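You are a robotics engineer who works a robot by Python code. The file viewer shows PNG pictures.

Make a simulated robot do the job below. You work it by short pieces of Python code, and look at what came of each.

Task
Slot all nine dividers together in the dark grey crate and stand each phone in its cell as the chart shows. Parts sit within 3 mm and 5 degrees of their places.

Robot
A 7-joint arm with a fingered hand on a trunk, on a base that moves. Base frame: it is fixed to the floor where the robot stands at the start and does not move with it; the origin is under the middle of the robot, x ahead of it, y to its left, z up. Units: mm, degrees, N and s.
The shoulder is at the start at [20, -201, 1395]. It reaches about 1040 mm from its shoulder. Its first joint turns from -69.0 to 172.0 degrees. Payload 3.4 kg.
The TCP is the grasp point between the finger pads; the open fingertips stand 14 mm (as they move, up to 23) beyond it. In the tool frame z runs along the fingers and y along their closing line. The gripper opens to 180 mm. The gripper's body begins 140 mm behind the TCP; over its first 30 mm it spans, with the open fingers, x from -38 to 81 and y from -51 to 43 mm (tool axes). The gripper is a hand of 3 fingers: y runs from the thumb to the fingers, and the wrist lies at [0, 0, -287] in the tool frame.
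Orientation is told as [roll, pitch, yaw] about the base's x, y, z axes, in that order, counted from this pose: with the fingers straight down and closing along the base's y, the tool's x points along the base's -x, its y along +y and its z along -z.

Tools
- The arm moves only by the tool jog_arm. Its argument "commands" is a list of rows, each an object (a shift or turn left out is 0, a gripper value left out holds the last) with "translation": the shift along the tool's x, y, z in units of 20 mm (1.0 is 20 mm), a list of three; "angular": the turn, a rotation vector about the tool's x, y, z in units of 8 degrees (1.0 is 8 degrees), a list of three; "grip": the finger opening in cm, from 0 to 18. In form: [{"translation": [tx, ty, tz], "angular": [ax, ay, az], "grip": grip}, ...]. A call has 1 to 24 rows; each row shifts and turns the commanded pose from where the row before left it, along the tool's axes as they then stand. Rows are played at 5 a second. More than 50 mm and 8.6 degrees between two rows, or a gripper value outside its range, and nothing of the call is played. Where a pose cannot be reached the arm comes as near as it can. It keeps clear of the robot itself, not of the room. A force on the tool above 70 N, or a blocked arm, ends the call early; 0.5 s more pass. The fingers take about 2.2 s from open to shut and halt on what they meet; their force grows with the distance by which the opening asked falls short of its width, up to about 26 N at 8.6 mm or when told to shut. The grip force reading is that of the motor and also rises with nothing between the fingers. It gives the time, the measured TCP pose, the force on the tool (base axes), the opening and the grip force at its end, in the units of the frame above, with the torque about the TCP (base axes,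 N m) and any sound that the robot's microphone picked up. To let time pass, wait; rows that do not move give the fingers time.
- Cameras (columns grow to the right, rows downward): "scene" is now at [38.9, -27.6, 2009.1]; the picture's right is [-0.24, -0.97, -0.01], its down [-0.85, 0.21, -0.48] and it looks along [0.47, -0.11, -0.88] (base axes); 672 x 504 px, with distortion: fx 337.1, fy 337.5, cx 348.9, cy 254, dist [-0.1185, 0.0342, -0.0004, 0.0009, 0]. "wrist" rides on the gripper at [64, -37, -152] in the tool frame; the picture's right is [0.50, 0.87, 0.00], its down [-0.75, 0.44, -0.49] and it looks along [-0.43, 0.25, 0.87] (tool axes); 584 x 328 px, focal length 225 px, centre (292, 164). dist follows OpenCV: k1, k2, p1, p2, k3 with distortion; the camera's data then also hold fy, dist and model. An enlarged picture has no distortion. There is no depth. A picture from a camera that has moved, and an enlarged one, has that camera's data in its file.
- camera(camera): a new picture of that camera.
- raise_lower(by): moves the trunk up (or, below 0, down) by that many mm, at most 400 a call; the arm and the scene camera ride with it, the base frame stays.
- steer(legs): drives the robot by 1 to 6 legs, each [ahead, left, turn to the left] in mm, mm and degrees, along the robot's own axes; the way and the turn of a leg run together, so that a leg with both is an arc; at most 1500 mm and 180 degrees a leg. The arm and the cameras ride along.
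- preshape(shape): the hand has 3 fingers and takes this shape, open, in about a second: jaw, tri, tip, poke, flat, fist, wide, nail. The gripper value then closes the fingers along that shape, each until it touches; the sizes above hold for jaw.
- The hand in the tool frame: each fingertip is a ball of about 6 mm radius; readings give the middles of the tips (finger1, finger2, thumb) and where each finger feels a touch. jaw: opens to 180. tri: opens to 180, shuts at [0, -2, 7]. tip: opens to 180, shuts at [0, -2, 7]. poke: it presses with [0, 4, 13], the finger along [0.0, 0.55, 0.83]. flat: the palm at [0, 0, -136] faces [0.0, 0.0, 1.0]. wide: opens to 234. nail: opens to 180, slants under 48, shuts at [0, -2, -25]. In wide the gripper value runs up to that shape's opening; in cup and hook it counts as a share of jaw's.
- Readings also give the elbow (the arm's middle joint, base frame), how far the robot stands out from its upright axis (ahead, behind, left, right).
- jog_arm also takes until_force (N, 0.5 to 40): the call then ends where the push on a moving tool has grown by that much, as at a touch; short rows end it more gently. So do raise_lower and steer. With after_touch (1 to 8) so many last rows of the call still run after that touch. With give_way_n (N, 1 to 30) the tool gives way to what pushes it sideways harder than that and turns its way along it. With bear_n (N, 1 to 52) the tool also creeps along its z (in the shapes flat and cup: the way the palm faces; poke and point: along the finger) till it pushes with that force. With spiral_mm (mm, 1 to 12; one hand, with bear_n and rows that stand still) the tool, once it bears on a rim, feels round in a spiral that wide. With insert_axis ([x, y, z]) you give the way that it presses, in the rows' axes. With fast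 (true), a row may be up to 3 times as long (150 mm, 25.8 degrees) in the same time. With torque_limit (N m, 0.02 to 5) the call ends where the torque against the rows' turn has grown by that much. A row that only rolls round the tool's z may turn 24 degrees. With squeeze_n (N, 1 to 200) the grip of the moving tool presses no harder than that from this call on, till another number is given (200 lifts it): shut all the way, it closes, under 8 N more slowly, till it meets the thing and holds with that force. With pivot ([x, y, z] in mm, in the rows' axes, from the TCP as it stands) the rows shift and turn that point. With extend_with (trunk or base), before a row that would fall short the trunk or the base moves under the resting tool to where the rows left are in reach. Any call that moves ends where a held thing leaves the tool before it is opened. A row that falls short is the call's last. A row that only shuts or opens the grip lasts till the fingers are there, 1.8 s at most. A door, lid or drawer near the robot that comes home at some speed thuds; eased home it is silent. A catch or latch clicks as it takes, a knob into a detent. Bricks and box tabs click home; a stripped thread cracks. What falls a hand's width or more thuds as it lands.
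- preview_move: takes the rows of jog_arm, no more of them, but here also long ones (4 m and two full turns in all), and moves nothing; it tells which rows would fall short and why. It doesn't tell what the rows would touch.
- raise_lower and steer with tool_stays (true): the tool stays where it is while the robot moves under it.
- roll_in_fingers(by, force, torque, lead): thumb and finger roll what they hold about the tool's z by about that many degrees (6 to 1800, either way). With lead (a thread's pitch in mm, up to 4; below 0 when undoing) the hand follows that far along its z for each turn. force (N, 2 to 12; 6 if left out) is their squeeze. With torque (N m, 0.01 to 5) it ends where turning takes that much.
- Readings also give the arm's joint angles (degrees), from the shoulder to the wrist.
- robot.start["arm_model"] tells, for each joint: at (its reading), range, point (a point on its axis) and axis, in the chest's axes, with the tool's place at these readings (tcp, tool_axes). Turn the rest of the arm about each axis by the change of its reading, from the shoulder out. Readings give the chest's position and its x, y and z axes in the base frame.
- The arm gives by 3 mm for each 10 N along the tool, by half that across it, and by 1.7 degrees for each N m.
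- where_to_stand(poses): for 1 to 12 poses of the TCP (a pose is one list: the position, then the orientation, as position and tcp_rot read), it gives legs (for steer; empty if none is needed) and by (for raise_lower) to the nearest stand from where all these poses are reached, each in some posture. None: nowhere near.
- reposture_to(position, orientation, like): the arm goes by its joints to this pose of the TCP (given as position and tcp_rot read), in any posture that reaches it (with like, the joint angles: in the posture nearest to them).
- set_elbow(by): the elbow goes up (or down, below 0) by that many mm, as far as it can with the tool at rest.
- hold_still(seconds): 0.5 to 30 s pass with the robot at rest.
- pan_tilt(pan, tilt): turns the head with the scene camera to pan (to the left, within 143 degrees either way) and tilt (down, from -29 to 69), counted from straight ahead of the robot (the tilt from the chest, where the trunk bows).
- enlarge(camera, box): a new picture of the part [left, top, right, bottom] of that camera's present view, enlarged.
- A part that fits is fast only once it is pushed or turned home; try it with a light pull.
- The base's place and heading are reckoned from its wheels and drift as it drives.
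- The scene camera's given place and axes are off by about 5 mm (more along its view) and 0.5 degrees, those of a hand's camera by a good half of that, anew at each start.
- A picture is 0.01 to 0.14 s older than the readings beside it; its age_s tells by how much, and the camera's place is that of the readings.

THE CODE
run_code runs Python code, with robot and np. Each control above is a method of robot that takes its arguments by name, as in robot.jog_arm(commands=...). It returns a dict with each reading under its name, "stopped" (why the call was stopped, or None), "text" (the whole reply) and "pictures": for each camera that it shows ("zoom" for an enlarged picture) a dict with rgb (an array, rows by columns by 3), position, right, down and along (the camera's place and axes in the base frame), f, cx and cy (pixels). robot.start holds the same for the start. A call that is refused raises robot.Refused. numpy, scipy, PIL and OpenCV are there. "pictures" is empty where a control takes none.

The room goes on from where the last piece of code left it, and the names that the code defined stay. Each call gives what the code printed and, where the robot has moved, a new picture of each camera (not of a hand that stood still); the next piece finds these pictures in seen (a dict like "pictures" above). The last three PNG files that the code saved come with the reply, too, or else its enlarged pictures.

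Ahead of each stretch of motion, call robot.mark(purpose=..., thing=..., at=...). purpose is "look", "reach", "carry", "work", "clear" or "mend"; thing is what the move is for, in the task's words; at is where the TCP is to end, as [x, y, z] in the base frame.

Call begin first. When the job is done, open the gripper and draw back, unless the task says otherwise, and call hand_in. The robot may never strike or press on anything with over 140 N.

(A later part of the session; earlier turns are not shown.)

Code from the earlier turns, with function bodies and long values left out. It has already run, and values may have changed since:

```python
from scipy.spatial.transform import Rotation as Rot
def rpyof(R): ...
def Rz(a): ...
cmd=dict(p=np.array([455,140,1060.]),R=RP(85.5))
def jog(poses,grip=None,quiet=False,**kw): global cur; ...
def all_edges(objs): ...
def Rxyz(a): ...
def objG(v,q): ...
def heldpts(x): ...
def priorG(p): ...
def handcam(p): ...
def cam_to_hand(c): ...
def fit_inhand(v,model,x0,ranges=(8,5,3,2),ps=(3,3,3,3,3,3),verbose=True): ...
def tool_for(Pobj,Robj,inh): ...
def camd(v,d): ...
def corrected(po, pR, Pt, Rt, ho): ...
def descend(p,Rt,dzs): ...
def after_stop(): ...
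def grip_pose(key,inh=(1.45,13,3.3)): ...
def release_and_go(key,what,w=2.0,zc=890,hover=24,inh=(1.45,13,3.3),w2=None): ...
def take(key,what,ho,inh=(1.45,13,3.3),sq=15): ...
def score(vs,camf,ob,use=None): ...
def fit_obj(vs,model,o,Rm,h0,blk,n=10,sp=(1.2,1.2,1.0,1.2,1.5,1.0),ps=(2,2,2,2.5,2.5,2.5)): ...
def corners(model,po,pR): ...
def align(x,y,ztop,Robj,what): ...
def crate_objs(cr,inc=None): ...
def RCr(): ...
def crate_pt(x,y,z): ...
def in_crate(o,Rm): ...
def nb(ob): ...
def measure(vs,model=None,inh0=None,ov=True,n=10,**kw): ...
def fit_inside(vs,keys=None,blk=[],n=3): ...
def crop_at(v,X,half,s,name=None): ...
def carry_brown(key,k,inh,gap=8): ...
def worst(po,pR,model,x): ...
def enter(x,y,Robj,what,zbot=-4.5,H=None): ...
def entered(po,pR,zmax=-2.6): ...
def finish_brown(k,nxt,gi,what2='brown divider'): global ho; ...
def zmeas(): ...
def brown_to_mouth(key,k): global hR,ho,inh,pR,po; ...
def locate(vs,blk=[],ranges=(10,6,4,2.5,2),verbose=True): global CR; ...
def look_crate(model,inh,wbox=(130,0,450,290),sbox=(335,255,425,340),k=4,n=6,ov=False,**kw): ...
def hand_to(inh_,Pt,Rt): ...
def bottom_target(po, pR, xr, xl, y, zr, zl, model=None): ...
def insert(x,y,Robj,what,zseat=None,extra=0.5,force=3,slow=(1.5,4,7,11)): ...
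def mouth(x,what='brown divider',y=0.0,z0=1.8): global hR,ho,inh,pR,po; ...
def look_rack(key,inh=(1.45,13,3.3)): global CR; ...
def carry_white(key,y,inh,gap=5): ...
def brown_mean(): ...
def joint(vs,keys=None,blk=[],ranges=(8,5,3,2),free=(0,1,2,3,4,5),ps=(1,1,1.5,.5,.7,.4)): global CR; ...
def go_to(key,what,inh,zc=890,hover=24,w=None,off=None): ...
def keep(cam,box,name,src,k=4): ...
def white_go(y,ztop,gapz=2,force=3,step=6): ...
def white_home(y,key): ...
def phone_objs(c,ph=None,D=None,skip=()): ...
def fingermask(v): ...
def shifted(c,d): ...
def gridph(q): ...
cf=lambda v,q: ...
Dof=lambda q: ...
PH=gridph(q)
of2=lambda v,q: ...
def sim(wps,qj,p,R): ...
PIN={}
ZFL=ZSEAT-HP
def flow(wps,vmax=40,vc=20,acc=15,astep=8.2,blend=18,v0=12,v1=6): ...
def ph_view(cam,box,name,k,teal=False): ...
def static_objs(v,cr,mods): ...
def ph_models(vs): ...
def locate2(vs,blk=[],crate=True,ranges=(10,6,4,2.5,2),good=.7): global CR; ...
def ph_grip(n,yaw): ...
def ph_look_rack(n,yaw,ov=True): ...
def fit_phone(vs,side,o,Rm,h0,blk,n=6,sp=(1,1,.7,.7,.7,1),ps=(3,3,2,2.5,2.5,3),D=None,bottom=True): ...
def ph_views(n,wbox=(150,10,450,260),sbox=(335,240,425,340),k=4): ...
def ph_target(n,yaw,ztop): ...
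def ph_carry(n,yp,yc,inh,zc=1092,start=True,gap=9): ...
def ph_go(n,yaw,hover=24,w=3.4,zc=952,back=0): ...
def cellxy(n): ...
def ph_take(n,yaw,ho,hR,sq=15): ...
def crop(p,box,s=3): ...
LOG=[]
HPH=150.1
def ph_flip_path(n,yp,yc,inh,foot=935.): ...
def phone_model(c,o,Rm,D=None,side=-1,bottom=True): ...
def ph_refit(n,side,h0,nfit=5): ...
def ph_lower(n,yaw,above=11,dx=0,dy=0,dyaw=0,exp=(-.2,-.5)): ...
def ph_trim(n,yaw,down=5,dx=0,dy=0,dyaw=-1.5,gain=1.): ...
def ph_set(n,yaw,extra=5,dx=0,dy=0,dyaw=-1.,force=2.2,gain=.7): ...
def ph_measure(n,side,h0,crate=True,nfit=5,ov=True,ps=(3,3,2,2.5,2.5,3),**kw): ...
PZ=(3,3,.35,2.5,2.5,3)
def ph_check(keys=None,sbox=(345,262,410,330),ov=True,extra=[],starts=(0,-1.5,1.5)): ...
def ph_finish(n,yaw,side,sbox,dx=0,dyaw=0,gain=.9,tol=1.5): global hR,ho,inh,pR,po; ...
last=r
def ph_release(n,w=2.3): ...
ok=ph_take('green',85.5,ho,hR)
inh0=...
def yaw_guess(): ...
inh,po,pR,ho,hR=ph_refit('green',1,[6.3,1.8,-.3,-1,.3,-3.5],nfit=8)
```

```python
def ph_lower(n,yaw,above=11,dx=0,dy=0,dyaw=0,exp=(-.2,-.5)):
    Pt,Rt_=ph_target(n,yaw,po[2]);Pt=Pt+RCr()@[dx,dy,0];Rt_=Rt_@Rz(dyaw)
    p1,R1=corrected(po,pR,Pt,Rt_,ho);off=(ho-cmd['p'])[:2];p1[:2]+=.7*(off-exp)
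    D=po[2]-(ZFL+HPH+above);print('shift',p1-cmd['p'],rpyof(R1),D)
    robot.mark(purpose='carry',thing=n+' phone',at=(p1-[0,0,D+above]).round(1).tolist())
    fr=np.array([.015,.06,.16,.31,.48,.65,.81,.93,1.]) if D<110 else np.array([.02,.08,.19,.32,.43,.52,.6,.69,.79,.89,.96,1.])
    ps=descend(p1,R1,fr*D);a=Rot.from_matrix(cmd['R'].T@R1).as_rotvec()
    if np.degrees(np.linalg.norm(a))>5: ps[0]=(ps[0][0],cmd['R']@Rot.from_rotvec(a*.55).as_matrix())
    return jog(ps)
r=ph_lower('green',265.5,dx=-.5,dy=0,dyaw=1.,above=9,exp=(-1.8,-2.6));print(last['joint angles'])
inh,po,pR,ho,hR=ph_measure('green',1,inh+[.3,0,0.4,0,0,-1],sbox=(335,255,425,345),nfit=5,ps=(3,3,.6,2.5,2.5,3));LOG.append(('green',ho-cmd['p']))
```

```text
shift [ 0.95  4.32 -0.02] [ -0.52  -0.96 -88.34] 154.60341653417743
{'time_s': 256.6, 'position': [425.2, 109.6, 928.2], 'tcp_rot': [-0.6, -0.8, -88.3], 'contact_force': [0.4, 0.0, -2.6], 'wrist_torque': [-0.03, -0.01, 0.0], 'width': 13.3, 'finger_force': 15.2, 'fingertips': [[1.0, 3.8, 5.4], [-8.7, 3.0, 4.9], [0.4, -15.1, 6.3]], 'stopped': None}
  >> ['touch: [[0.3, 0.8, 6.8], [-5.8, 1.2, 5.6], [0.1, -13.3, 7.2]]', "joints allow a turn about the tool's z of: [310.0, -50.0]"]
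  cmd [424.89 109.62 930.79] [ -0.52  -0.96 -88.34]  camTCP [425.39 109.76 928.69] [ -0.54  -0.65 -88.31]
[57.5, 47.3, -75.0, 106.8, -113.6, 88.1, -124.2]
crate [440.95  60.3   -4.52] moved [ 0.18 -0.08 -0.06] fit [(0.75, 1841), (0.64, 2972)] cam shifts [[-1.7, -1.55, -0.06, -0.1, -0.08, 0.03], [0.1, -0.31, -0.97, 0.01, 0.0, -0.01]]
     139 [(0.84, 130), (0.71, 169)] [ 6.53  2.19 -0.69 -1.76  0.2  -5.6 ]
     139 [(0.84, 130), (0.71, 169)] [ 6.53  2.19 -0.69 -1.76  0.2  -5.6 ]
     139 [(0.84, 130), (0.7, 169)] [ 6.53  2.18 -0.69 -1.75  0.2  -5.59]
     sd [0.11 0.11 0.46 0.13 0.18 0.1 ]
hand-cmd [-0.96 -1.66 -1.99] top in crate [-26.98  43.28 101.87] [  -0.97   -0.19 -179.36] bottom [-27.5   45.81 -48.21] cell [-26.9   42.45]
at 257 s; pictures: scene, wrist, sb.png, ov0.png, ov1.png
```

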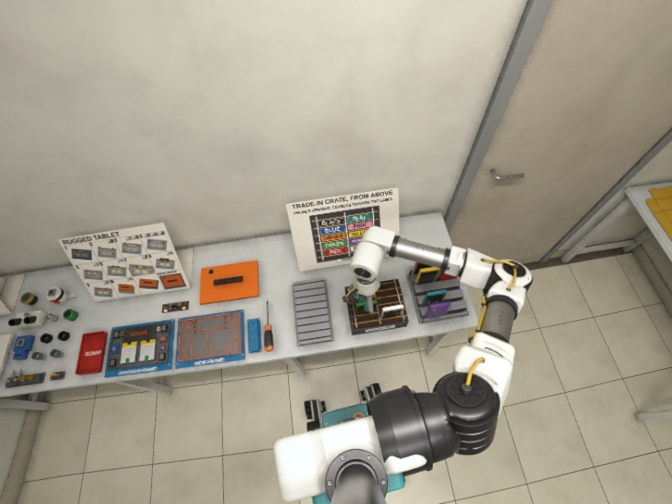

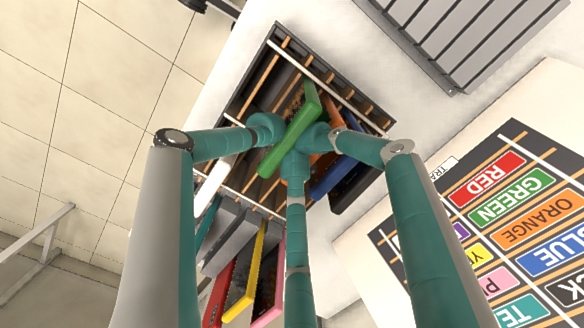

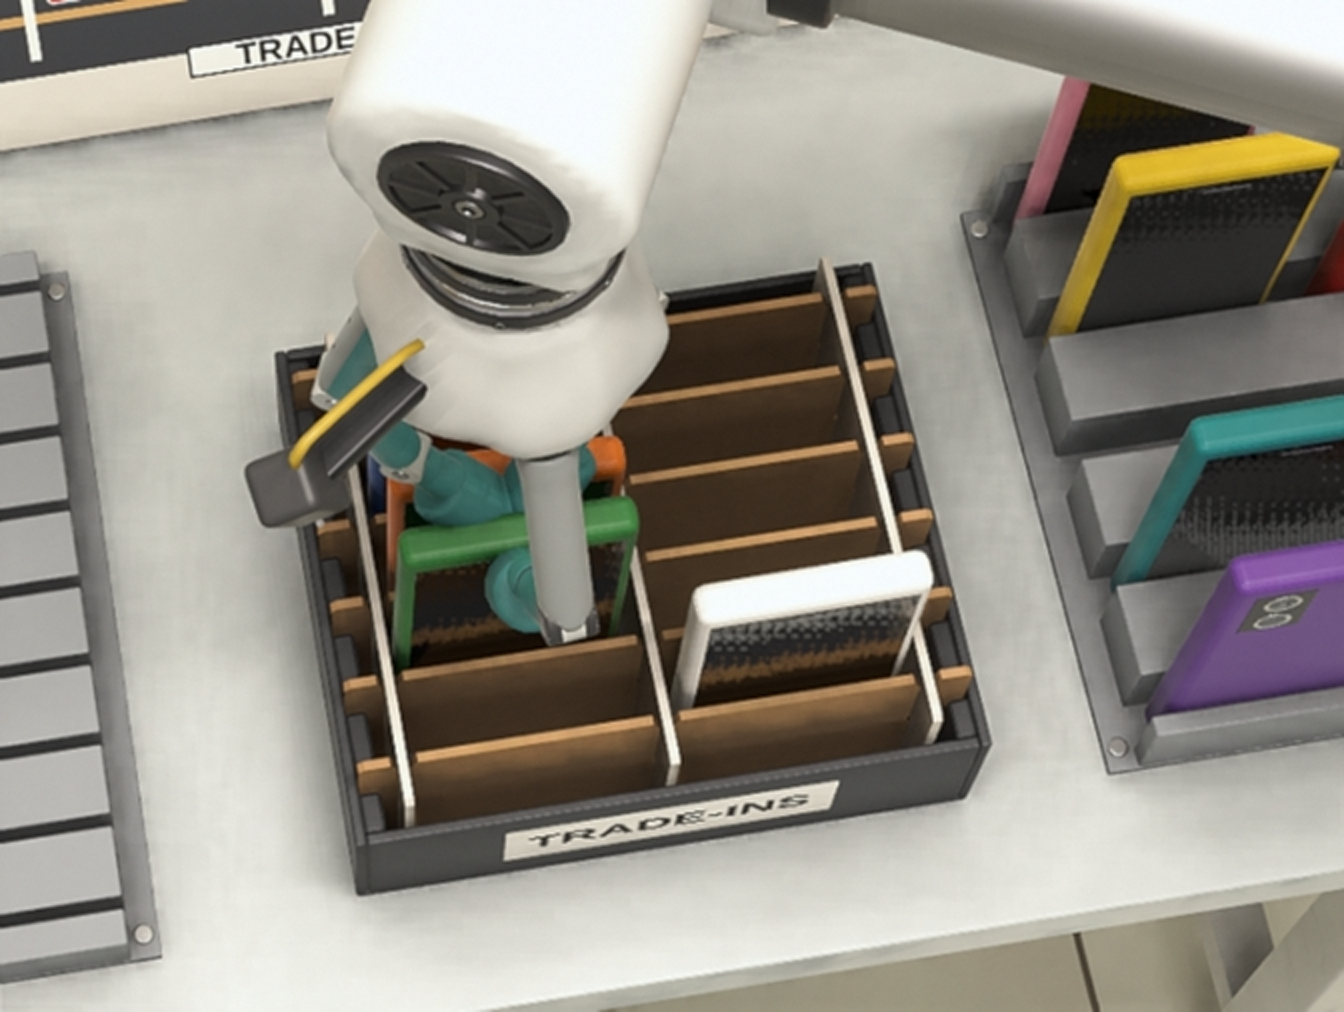

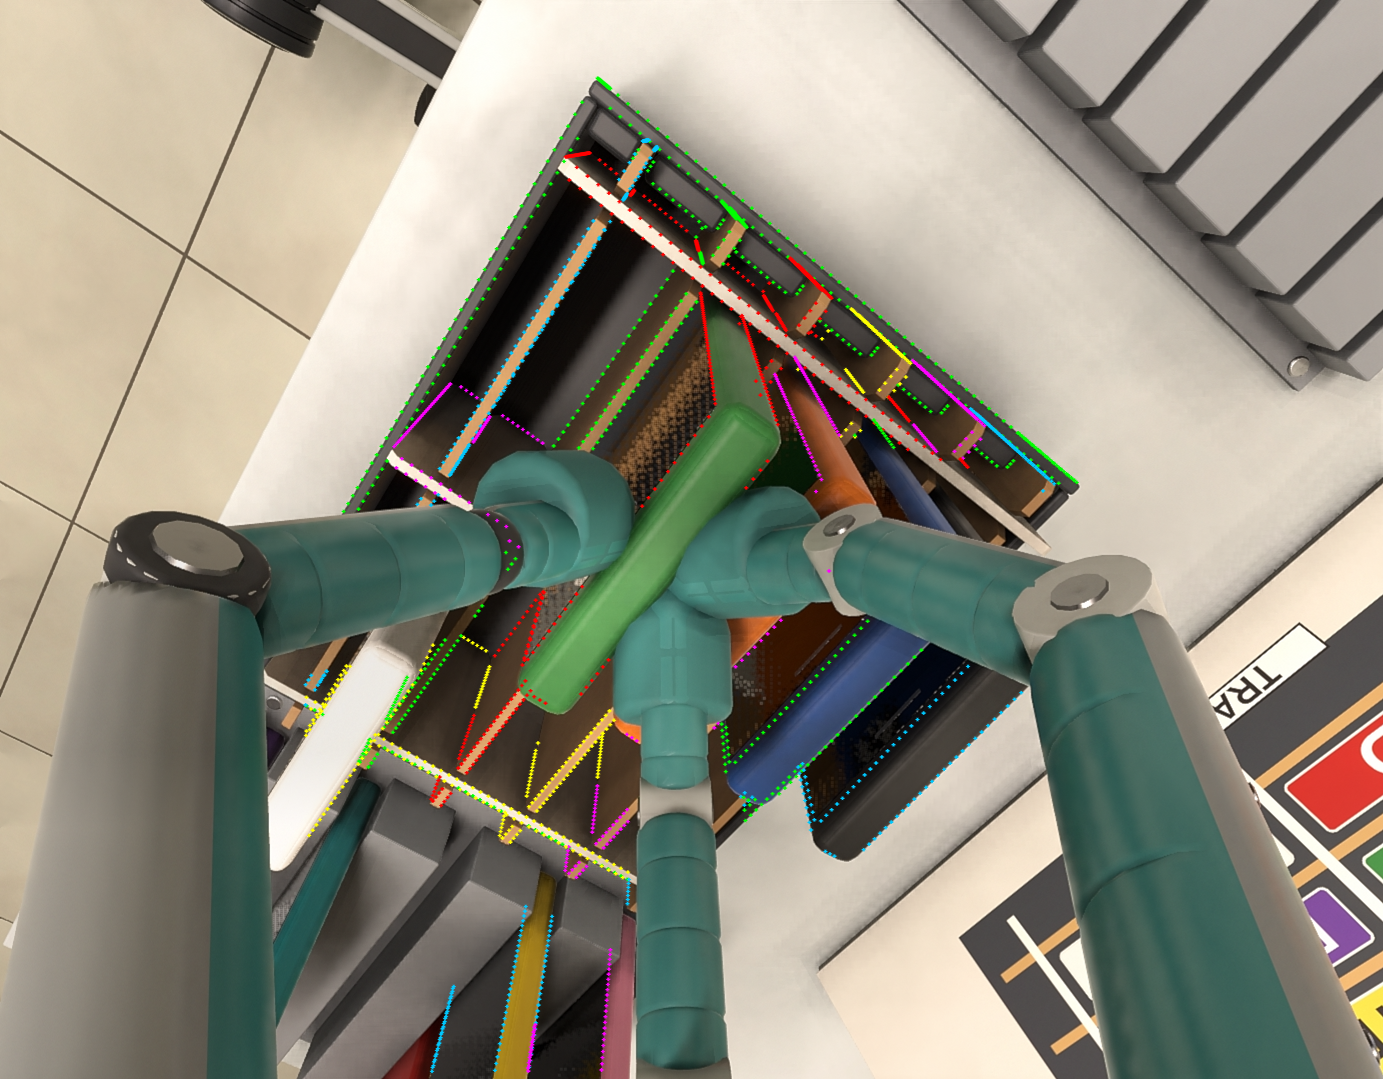

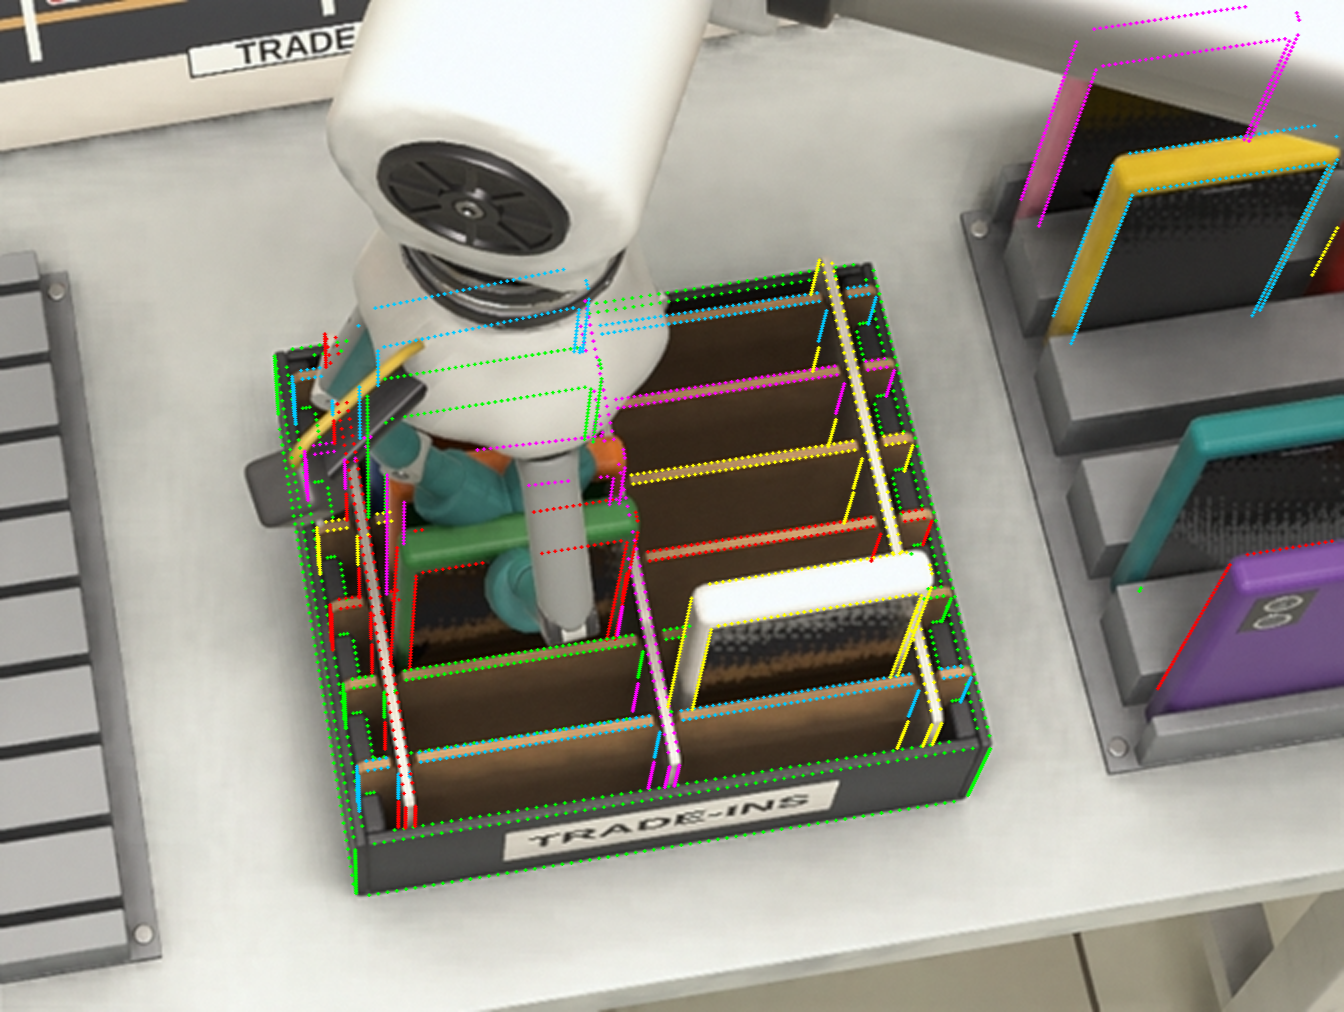

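```python
r=ph_trim('green',265.5,down=4,dx=-.6,dyaw=.3,gain=1.);print(last['joint angles'])
inh,po,pR,ho,hR=ph_measure('green',1,inh,sbox=(335,255,425,345),nfit=4,ps=(3,3,.6,2.5,2.5,3));LOG.append(('green',ho-cmd['p']))
```

```text
shift [-0.45 -1.84  0.  ] [ -0.46  -1.55 -88.68]
{'time_s': 257.3, 'position': [426.0, 106.7, 926.6], 'tcp_rot': [-0.6, -1.5, -88.7], 'contact_force': [-0.5, -0.4, -2.4], 'wrist_torque': [-0.02, 0.0, -0.01], 'width': 13.3, 'finger_force': 15.2, 'fingertips': [[1.0, 3.8, 5.4], [-8.7, 3.0, 4.9], [0.4, -15.1, 6.3]], 'stopped': None}
  >> ['touch: [[0.2, 0.3, 6.8], [-6.2, 0.6, 5.6], [0.0, -12.5, 6.5]]', "joints allow a turn about the tool's z of: [310.0, -50.0]"]
  cmd [424.44 107.78 926.79] [ -0.46  -1.55 -88.68]  camTCP [426.72 105.02 926.01] [ -0.53  -1.51 -88.71]
[57.5, 47.1, -75.3, 106.6, -114.2, 88.4, -123.7]
crate [440.99  60.25  -4.51] moved [ 0.04 -0.05  0.  ] fit [(0.72, 1856), (0.63, 2992)] cam shifts [[-2.84, 0.42, -0.37, -0.04, -0.14, 0.01], [0.13, -0.43, -0.92, 0.02, -0.0, -0.01]]
     147 [(0.84, 143), (0.7, 172)] [ 6.48  2.27 -0.85 -1.95  0.12 -5.67]
     147 [(0.84, 143), (0.7, 172)] [ 6.48  2.27 -0.86 -1.95  0.12 -5.67]
     146 [(0.84, 143), (0.7, 172)] [ 6.49  2.26 -0.86 -1.94  0.13 -5.66]
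     sd [0.11 0.11 0.45 0.12 0.17 0.11]
hand-cmd [-0.18 -2.44 -1.02] top in crate [-26.45  40.7   98.71] [  -0.37   -0.12 -179.86] bottom [-26.77  41.66 -51.39] cell [-26.9   42.45]
at 257 s; pictures: scene, wrist, sb.png, ov0.png, ov1.png
```

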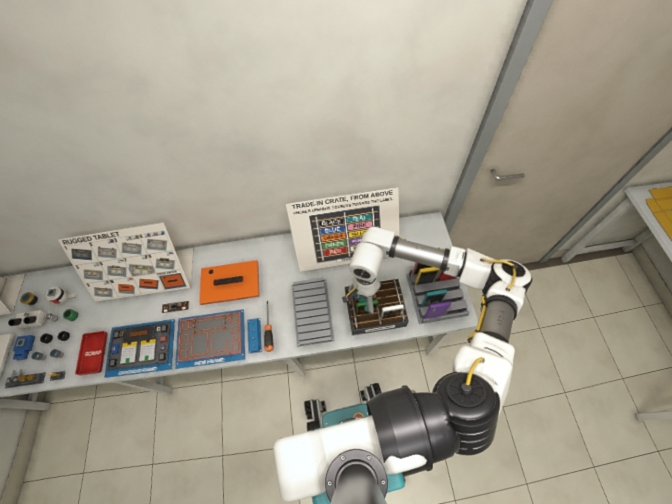

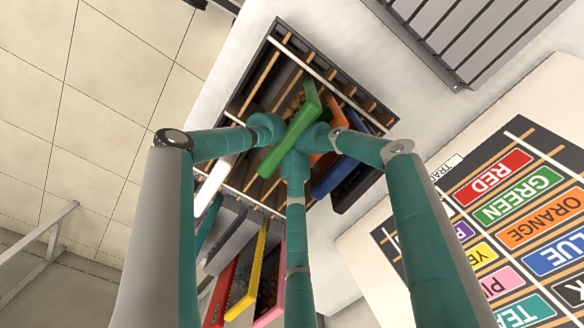

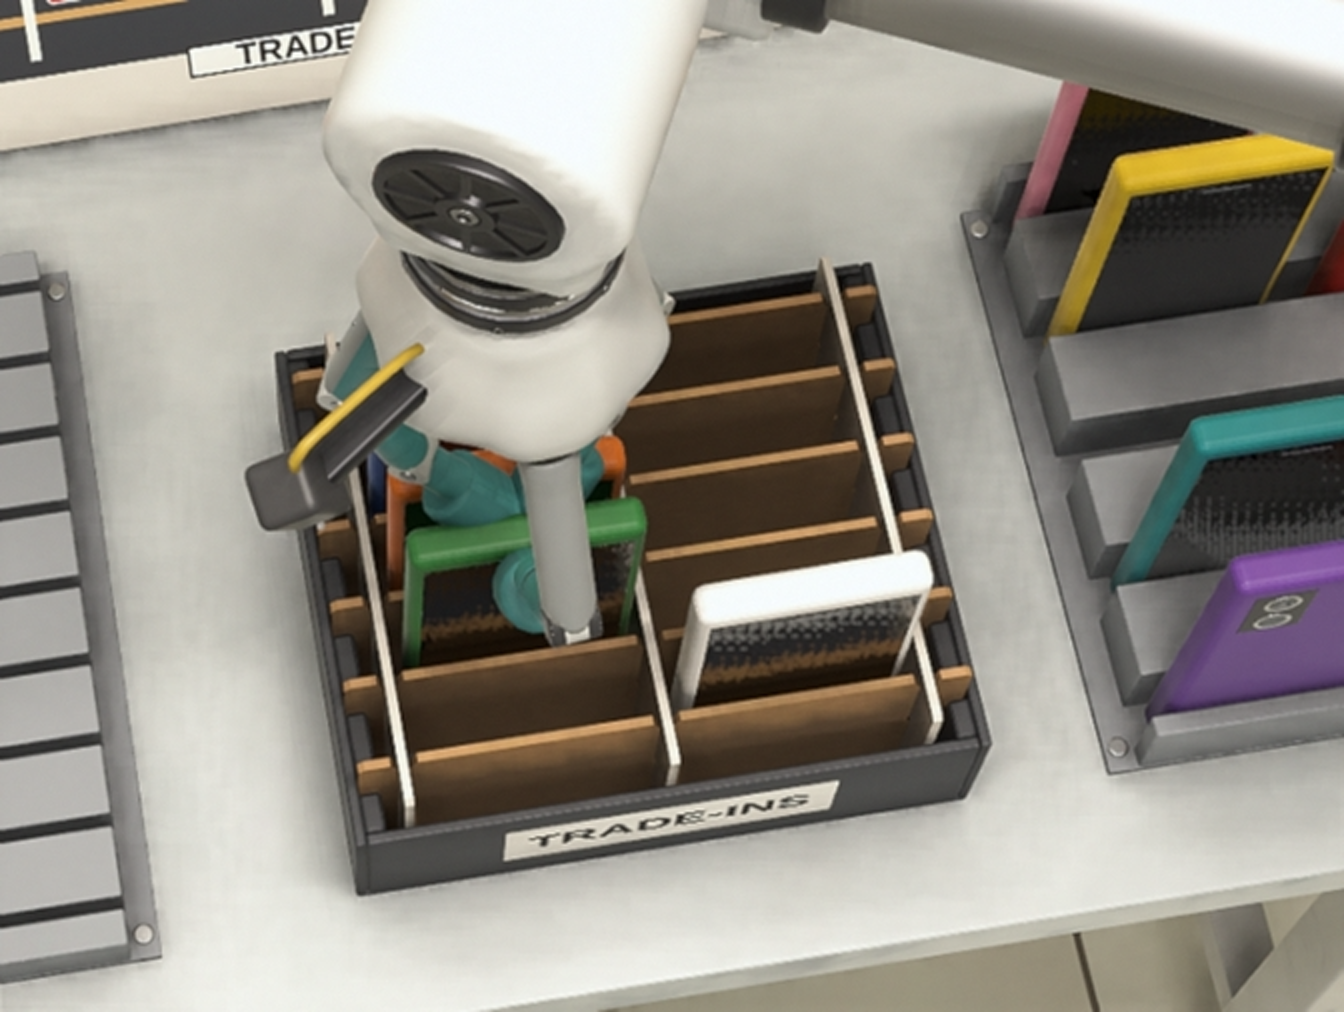

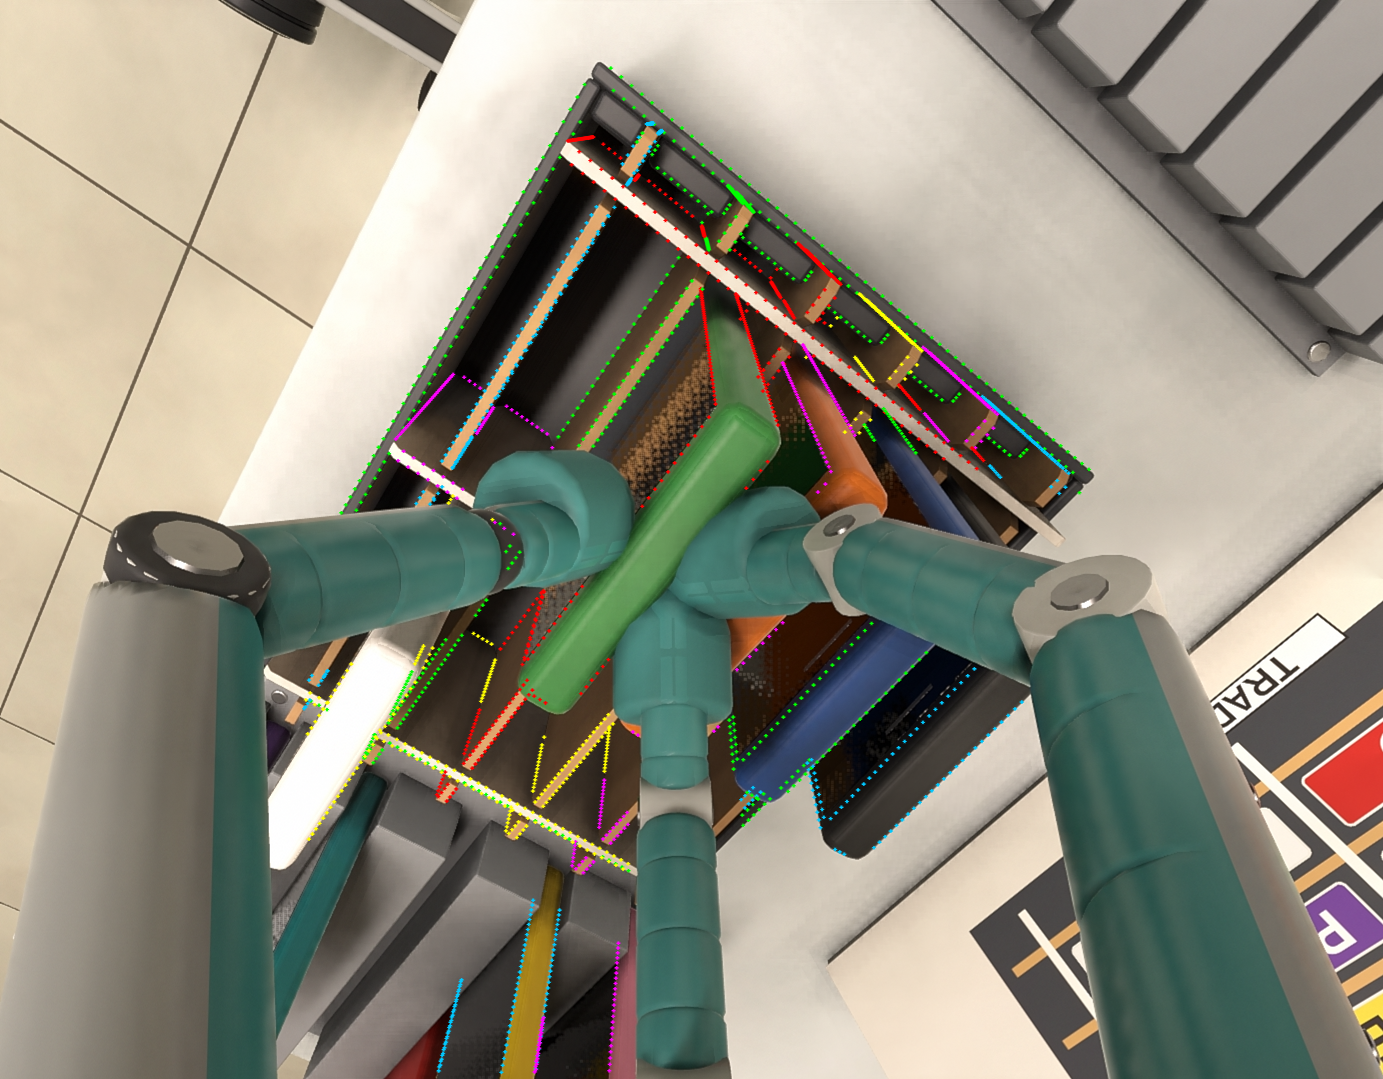

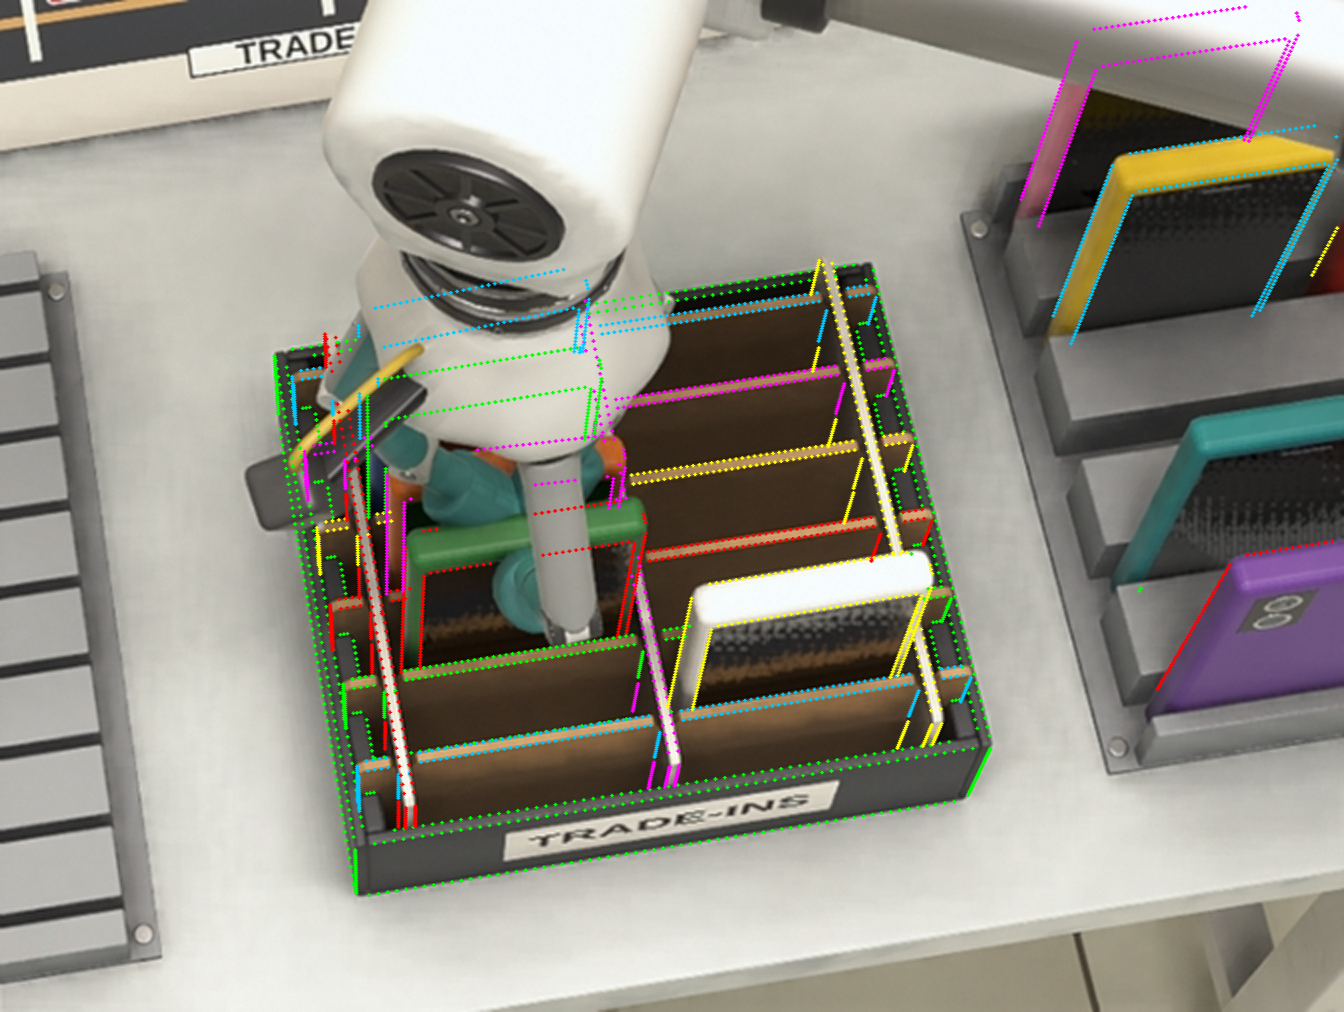

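```python
inh[2]=0.3
done=ph_finish('green',265.5,1,(335,255,425,345),dx=-.9,dyaw=0,gain=.9)
```

```text
shift [-0.99  1.26 -0.  ] [ -0.42  -1.73 -88.82] 5.3323603621513485
{'time_s': 259.4, 'position': [423.5, 107.8, 918.5], 'tcp_rot': [-0.6, -1.5, -88.7], 'contact_force': [-0.1, -0.5, -2.2], 'wrist_torque': [0.04, 0.0, 0.0], 'width': 14.5, 'finger_force': 14.9, 'fingertips': [[1.0, 3.8, 5.4], [-8.7, 3.0, 4.9], [0.3, -15.7, 5.8]], 'stopped': "stopped in row 6: the force on the tool changed by as much as was asked; the commanded pose now lies on the row's line, as far along as the tool got"}
  >> ['touch: [[1.2, 1.0, 7.1], [-5.5, 1.4, 5.4], [0.0, -13.6, 6.7]]', "joints allow a turn about the tool's z of: [320.0, -50.0]", "stopped in row 6: the force on the tool changed by as much as was asked; the commanded pose now lies on the row's line, as far along as the tool got"]
  cmd [423.45 109.04 916.99] [ -0.42  -1.73 -88.82]  camTCP [424.74 107.78 917.33] [ -0.54  -1.54 -88.66]
went 8.388858909411397 expected 5.3323603621513485
False [57.0, 46.8, -75.7, 106.2, -114.8, 87.8, -123.7]
crate [440.99  60.28  -4.52] moved [ 0.    0.04 -0.01] fit [(0.72, 1779), (0.61, 3019)] cam shifts [[-1.95, -1.63, 1.14, 0.14, -0.09, 0.01], [0.14, -0.48, -0.96, 0.02, -0.01, -0.01]]
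     123 [(0.85, 127), (0.65, 150)] [ 6.56  2.04  0.23 -1.69 -0.51 -6.04]
     122 [(0.85, 127), (0.65, 150)] [ 6.56  2.04  0.23 -1.68 -0.51 -6.04]
     121 [(0.85, 127), (0.65, 150)] [ 6.57  2.04  0.21 -1.68 -0.5  -6.06]
     sd [0.09 0.1  0.32 0.14 0.2  0.1 ]
hand-cmd [-0.41 -2.53  0.47] top in crate [-27.86  41.97  92.4 ] [ -0.24  -0.81 179.81] bottom [-29.98  42.62 -57.68] cell [-26.9   42.45]
error [-2.44 -0.03]
at 259 s; pictures: scene, wrist, sb.png, ov0.png, ov1.png
```

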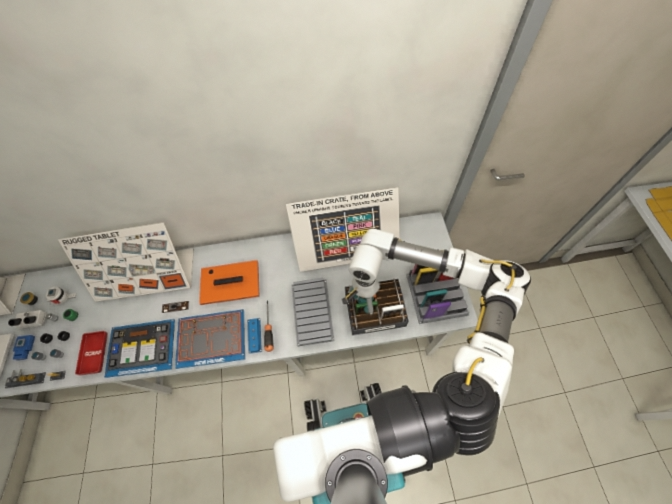

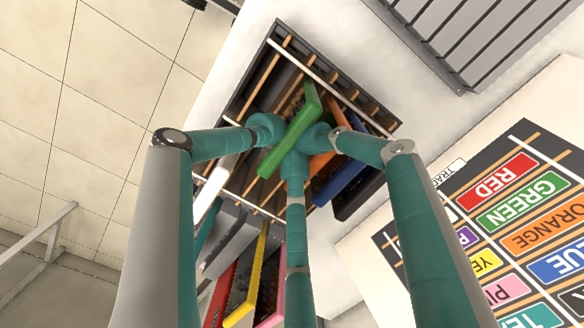

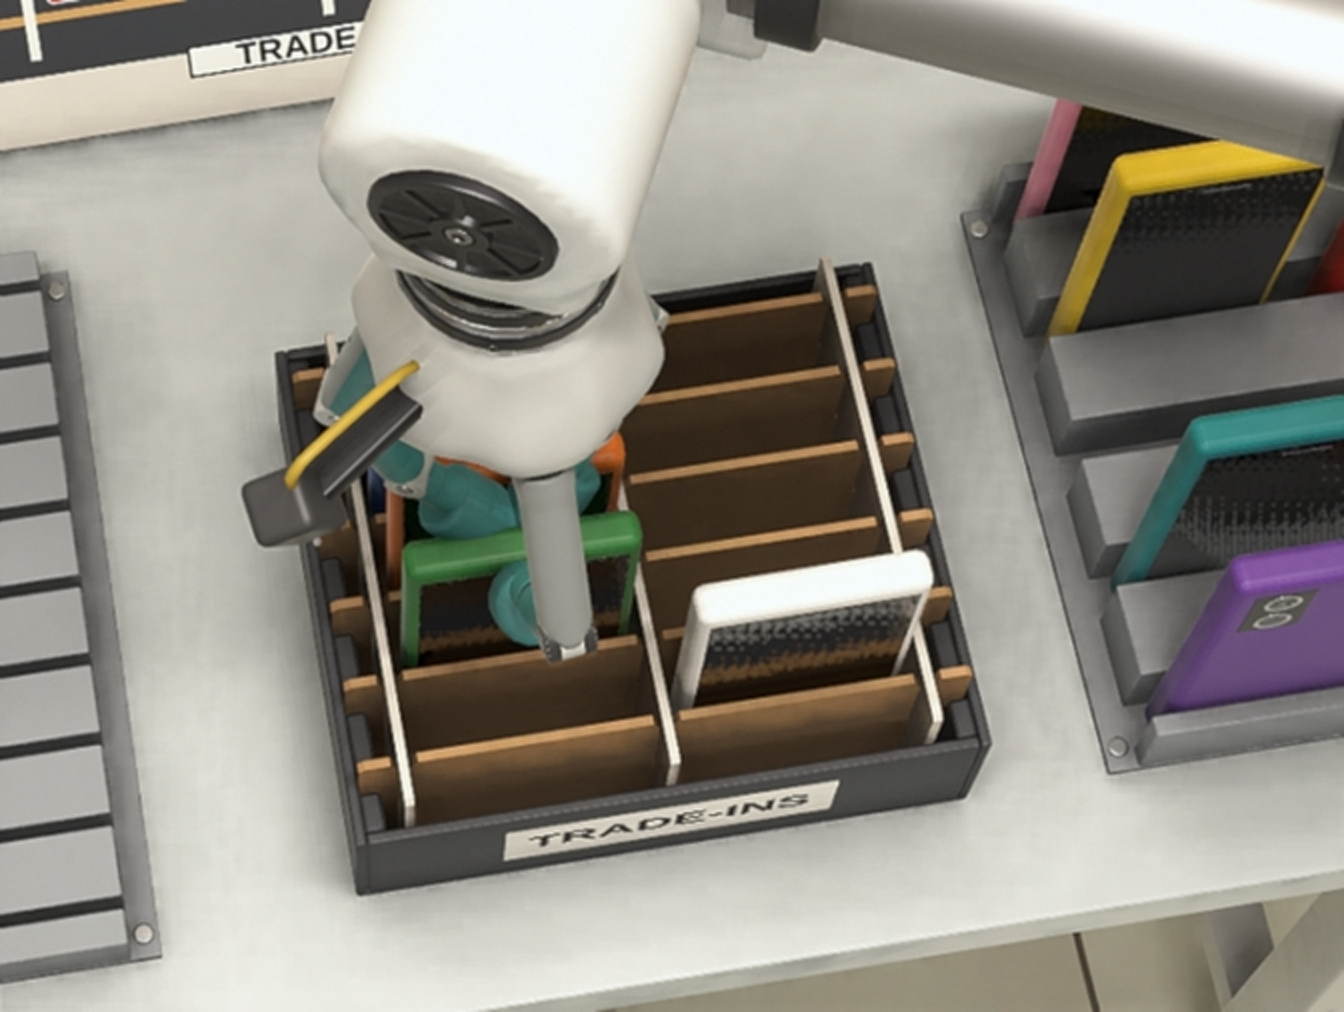

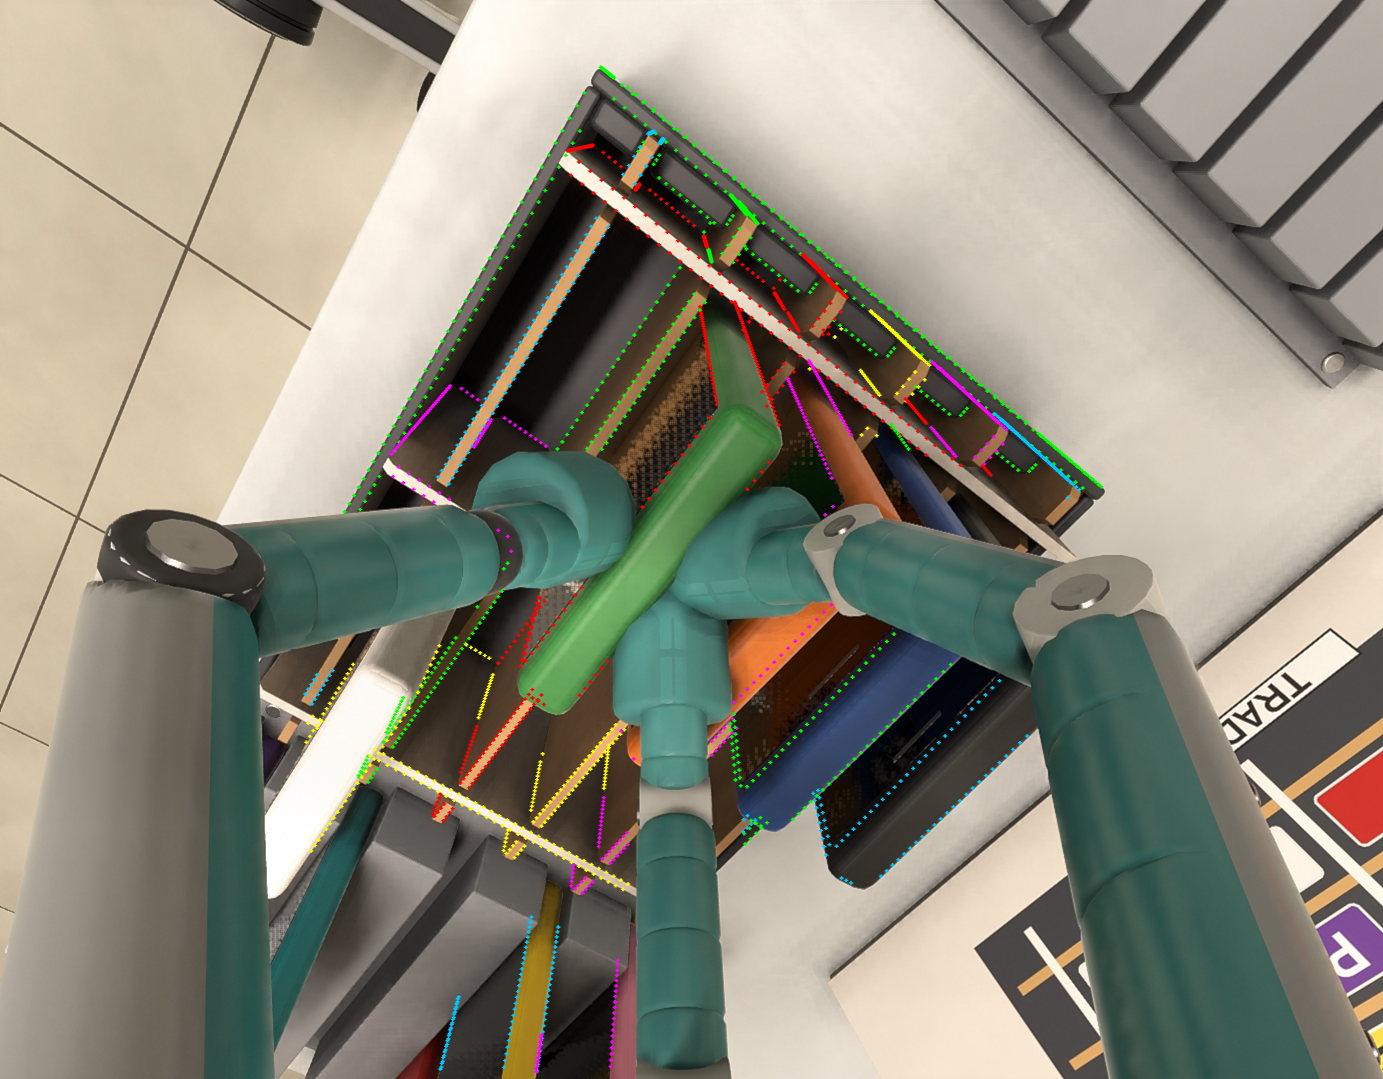

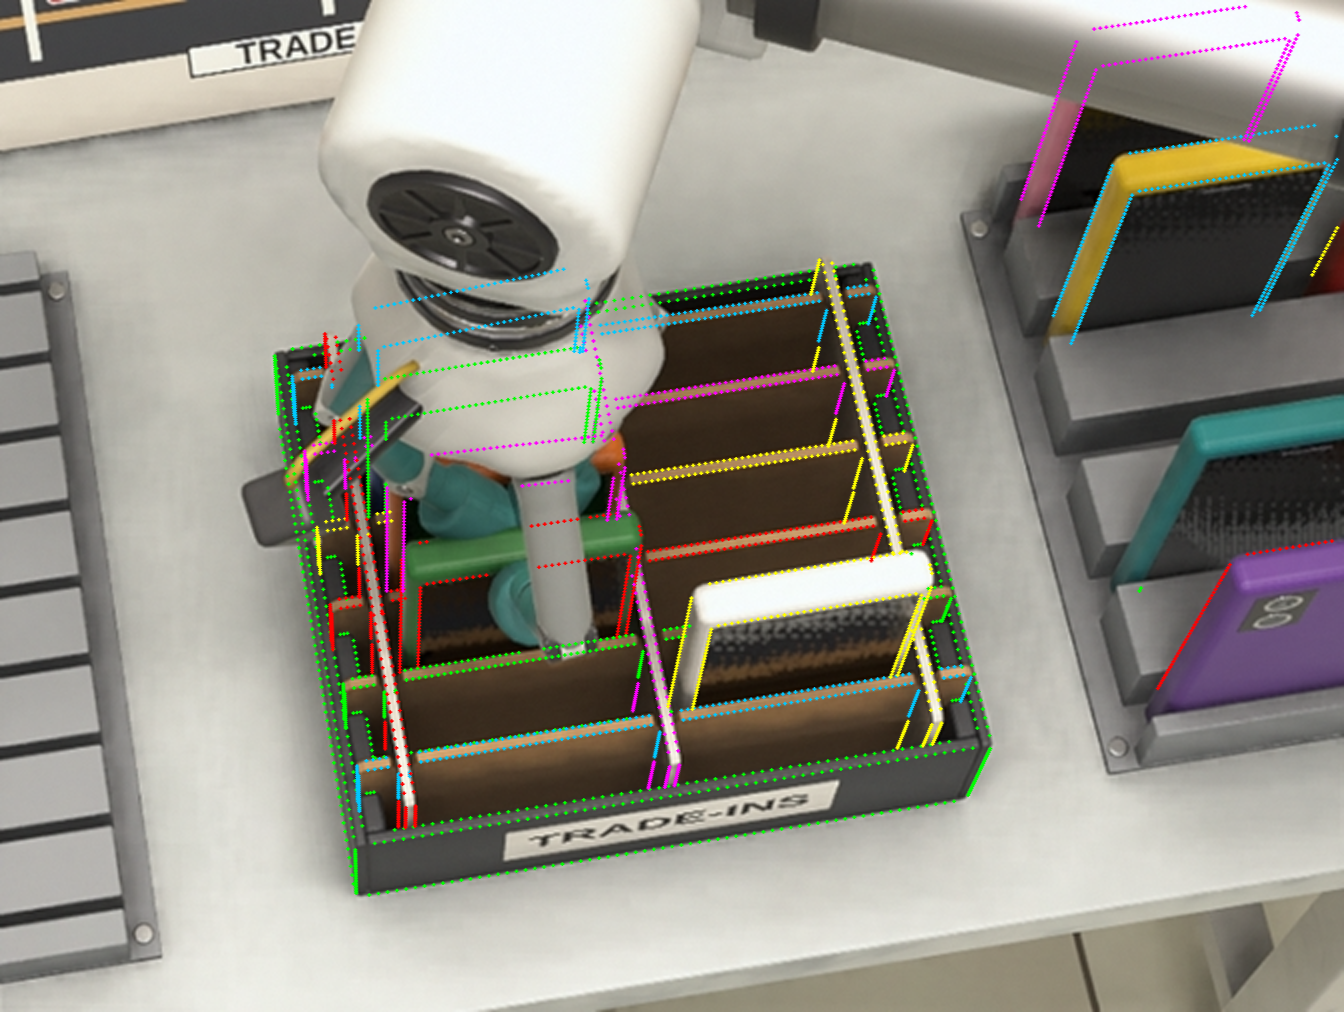

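```python
inh,po,pR,ho,hR=ph_measure('green',1,inh,sbox=(335,255,425,345),ps=PZ)
```

```text
crate [441.    60.28  -4.53] moved [ 0.   -0.01 -0.  ] fit [(0.72, 1778), (0.61, 3020)] cam shifts [[-1.94, -1.64, 1.15, 0.14, -0.09, 0.0], [0.13, -0.49, -0.99, 0.02, -0.01, -0.01]]
     124 [(0.85, 126), (0.66, 151)] [ 6.55  2.05  0.17 -1.71 -0.53 -6.04]
     123 [(0.84, 128), (0.66, 151)] [ 6.55  2.04  0.17 -1.67 -0.5  -6.04]
     123 [(0.85, 126), (0.66, 151)] [ 6.55  2.05  0.17 -1.71 -0.54 -6.04]
     sd [0.09 0.1  0.32 0.14 0.2  0.1 ]
hand-cmd [-0.4  -2.54  0.47] top in crate [-27.85  41.96  92.34] [ -0.26  -0.83 179.81] bottom [-30.02  42.65 -57.74] cell [-26.9   42.45]
at 259 s; pictures: sb.png, ov0.png, ov1.png
```

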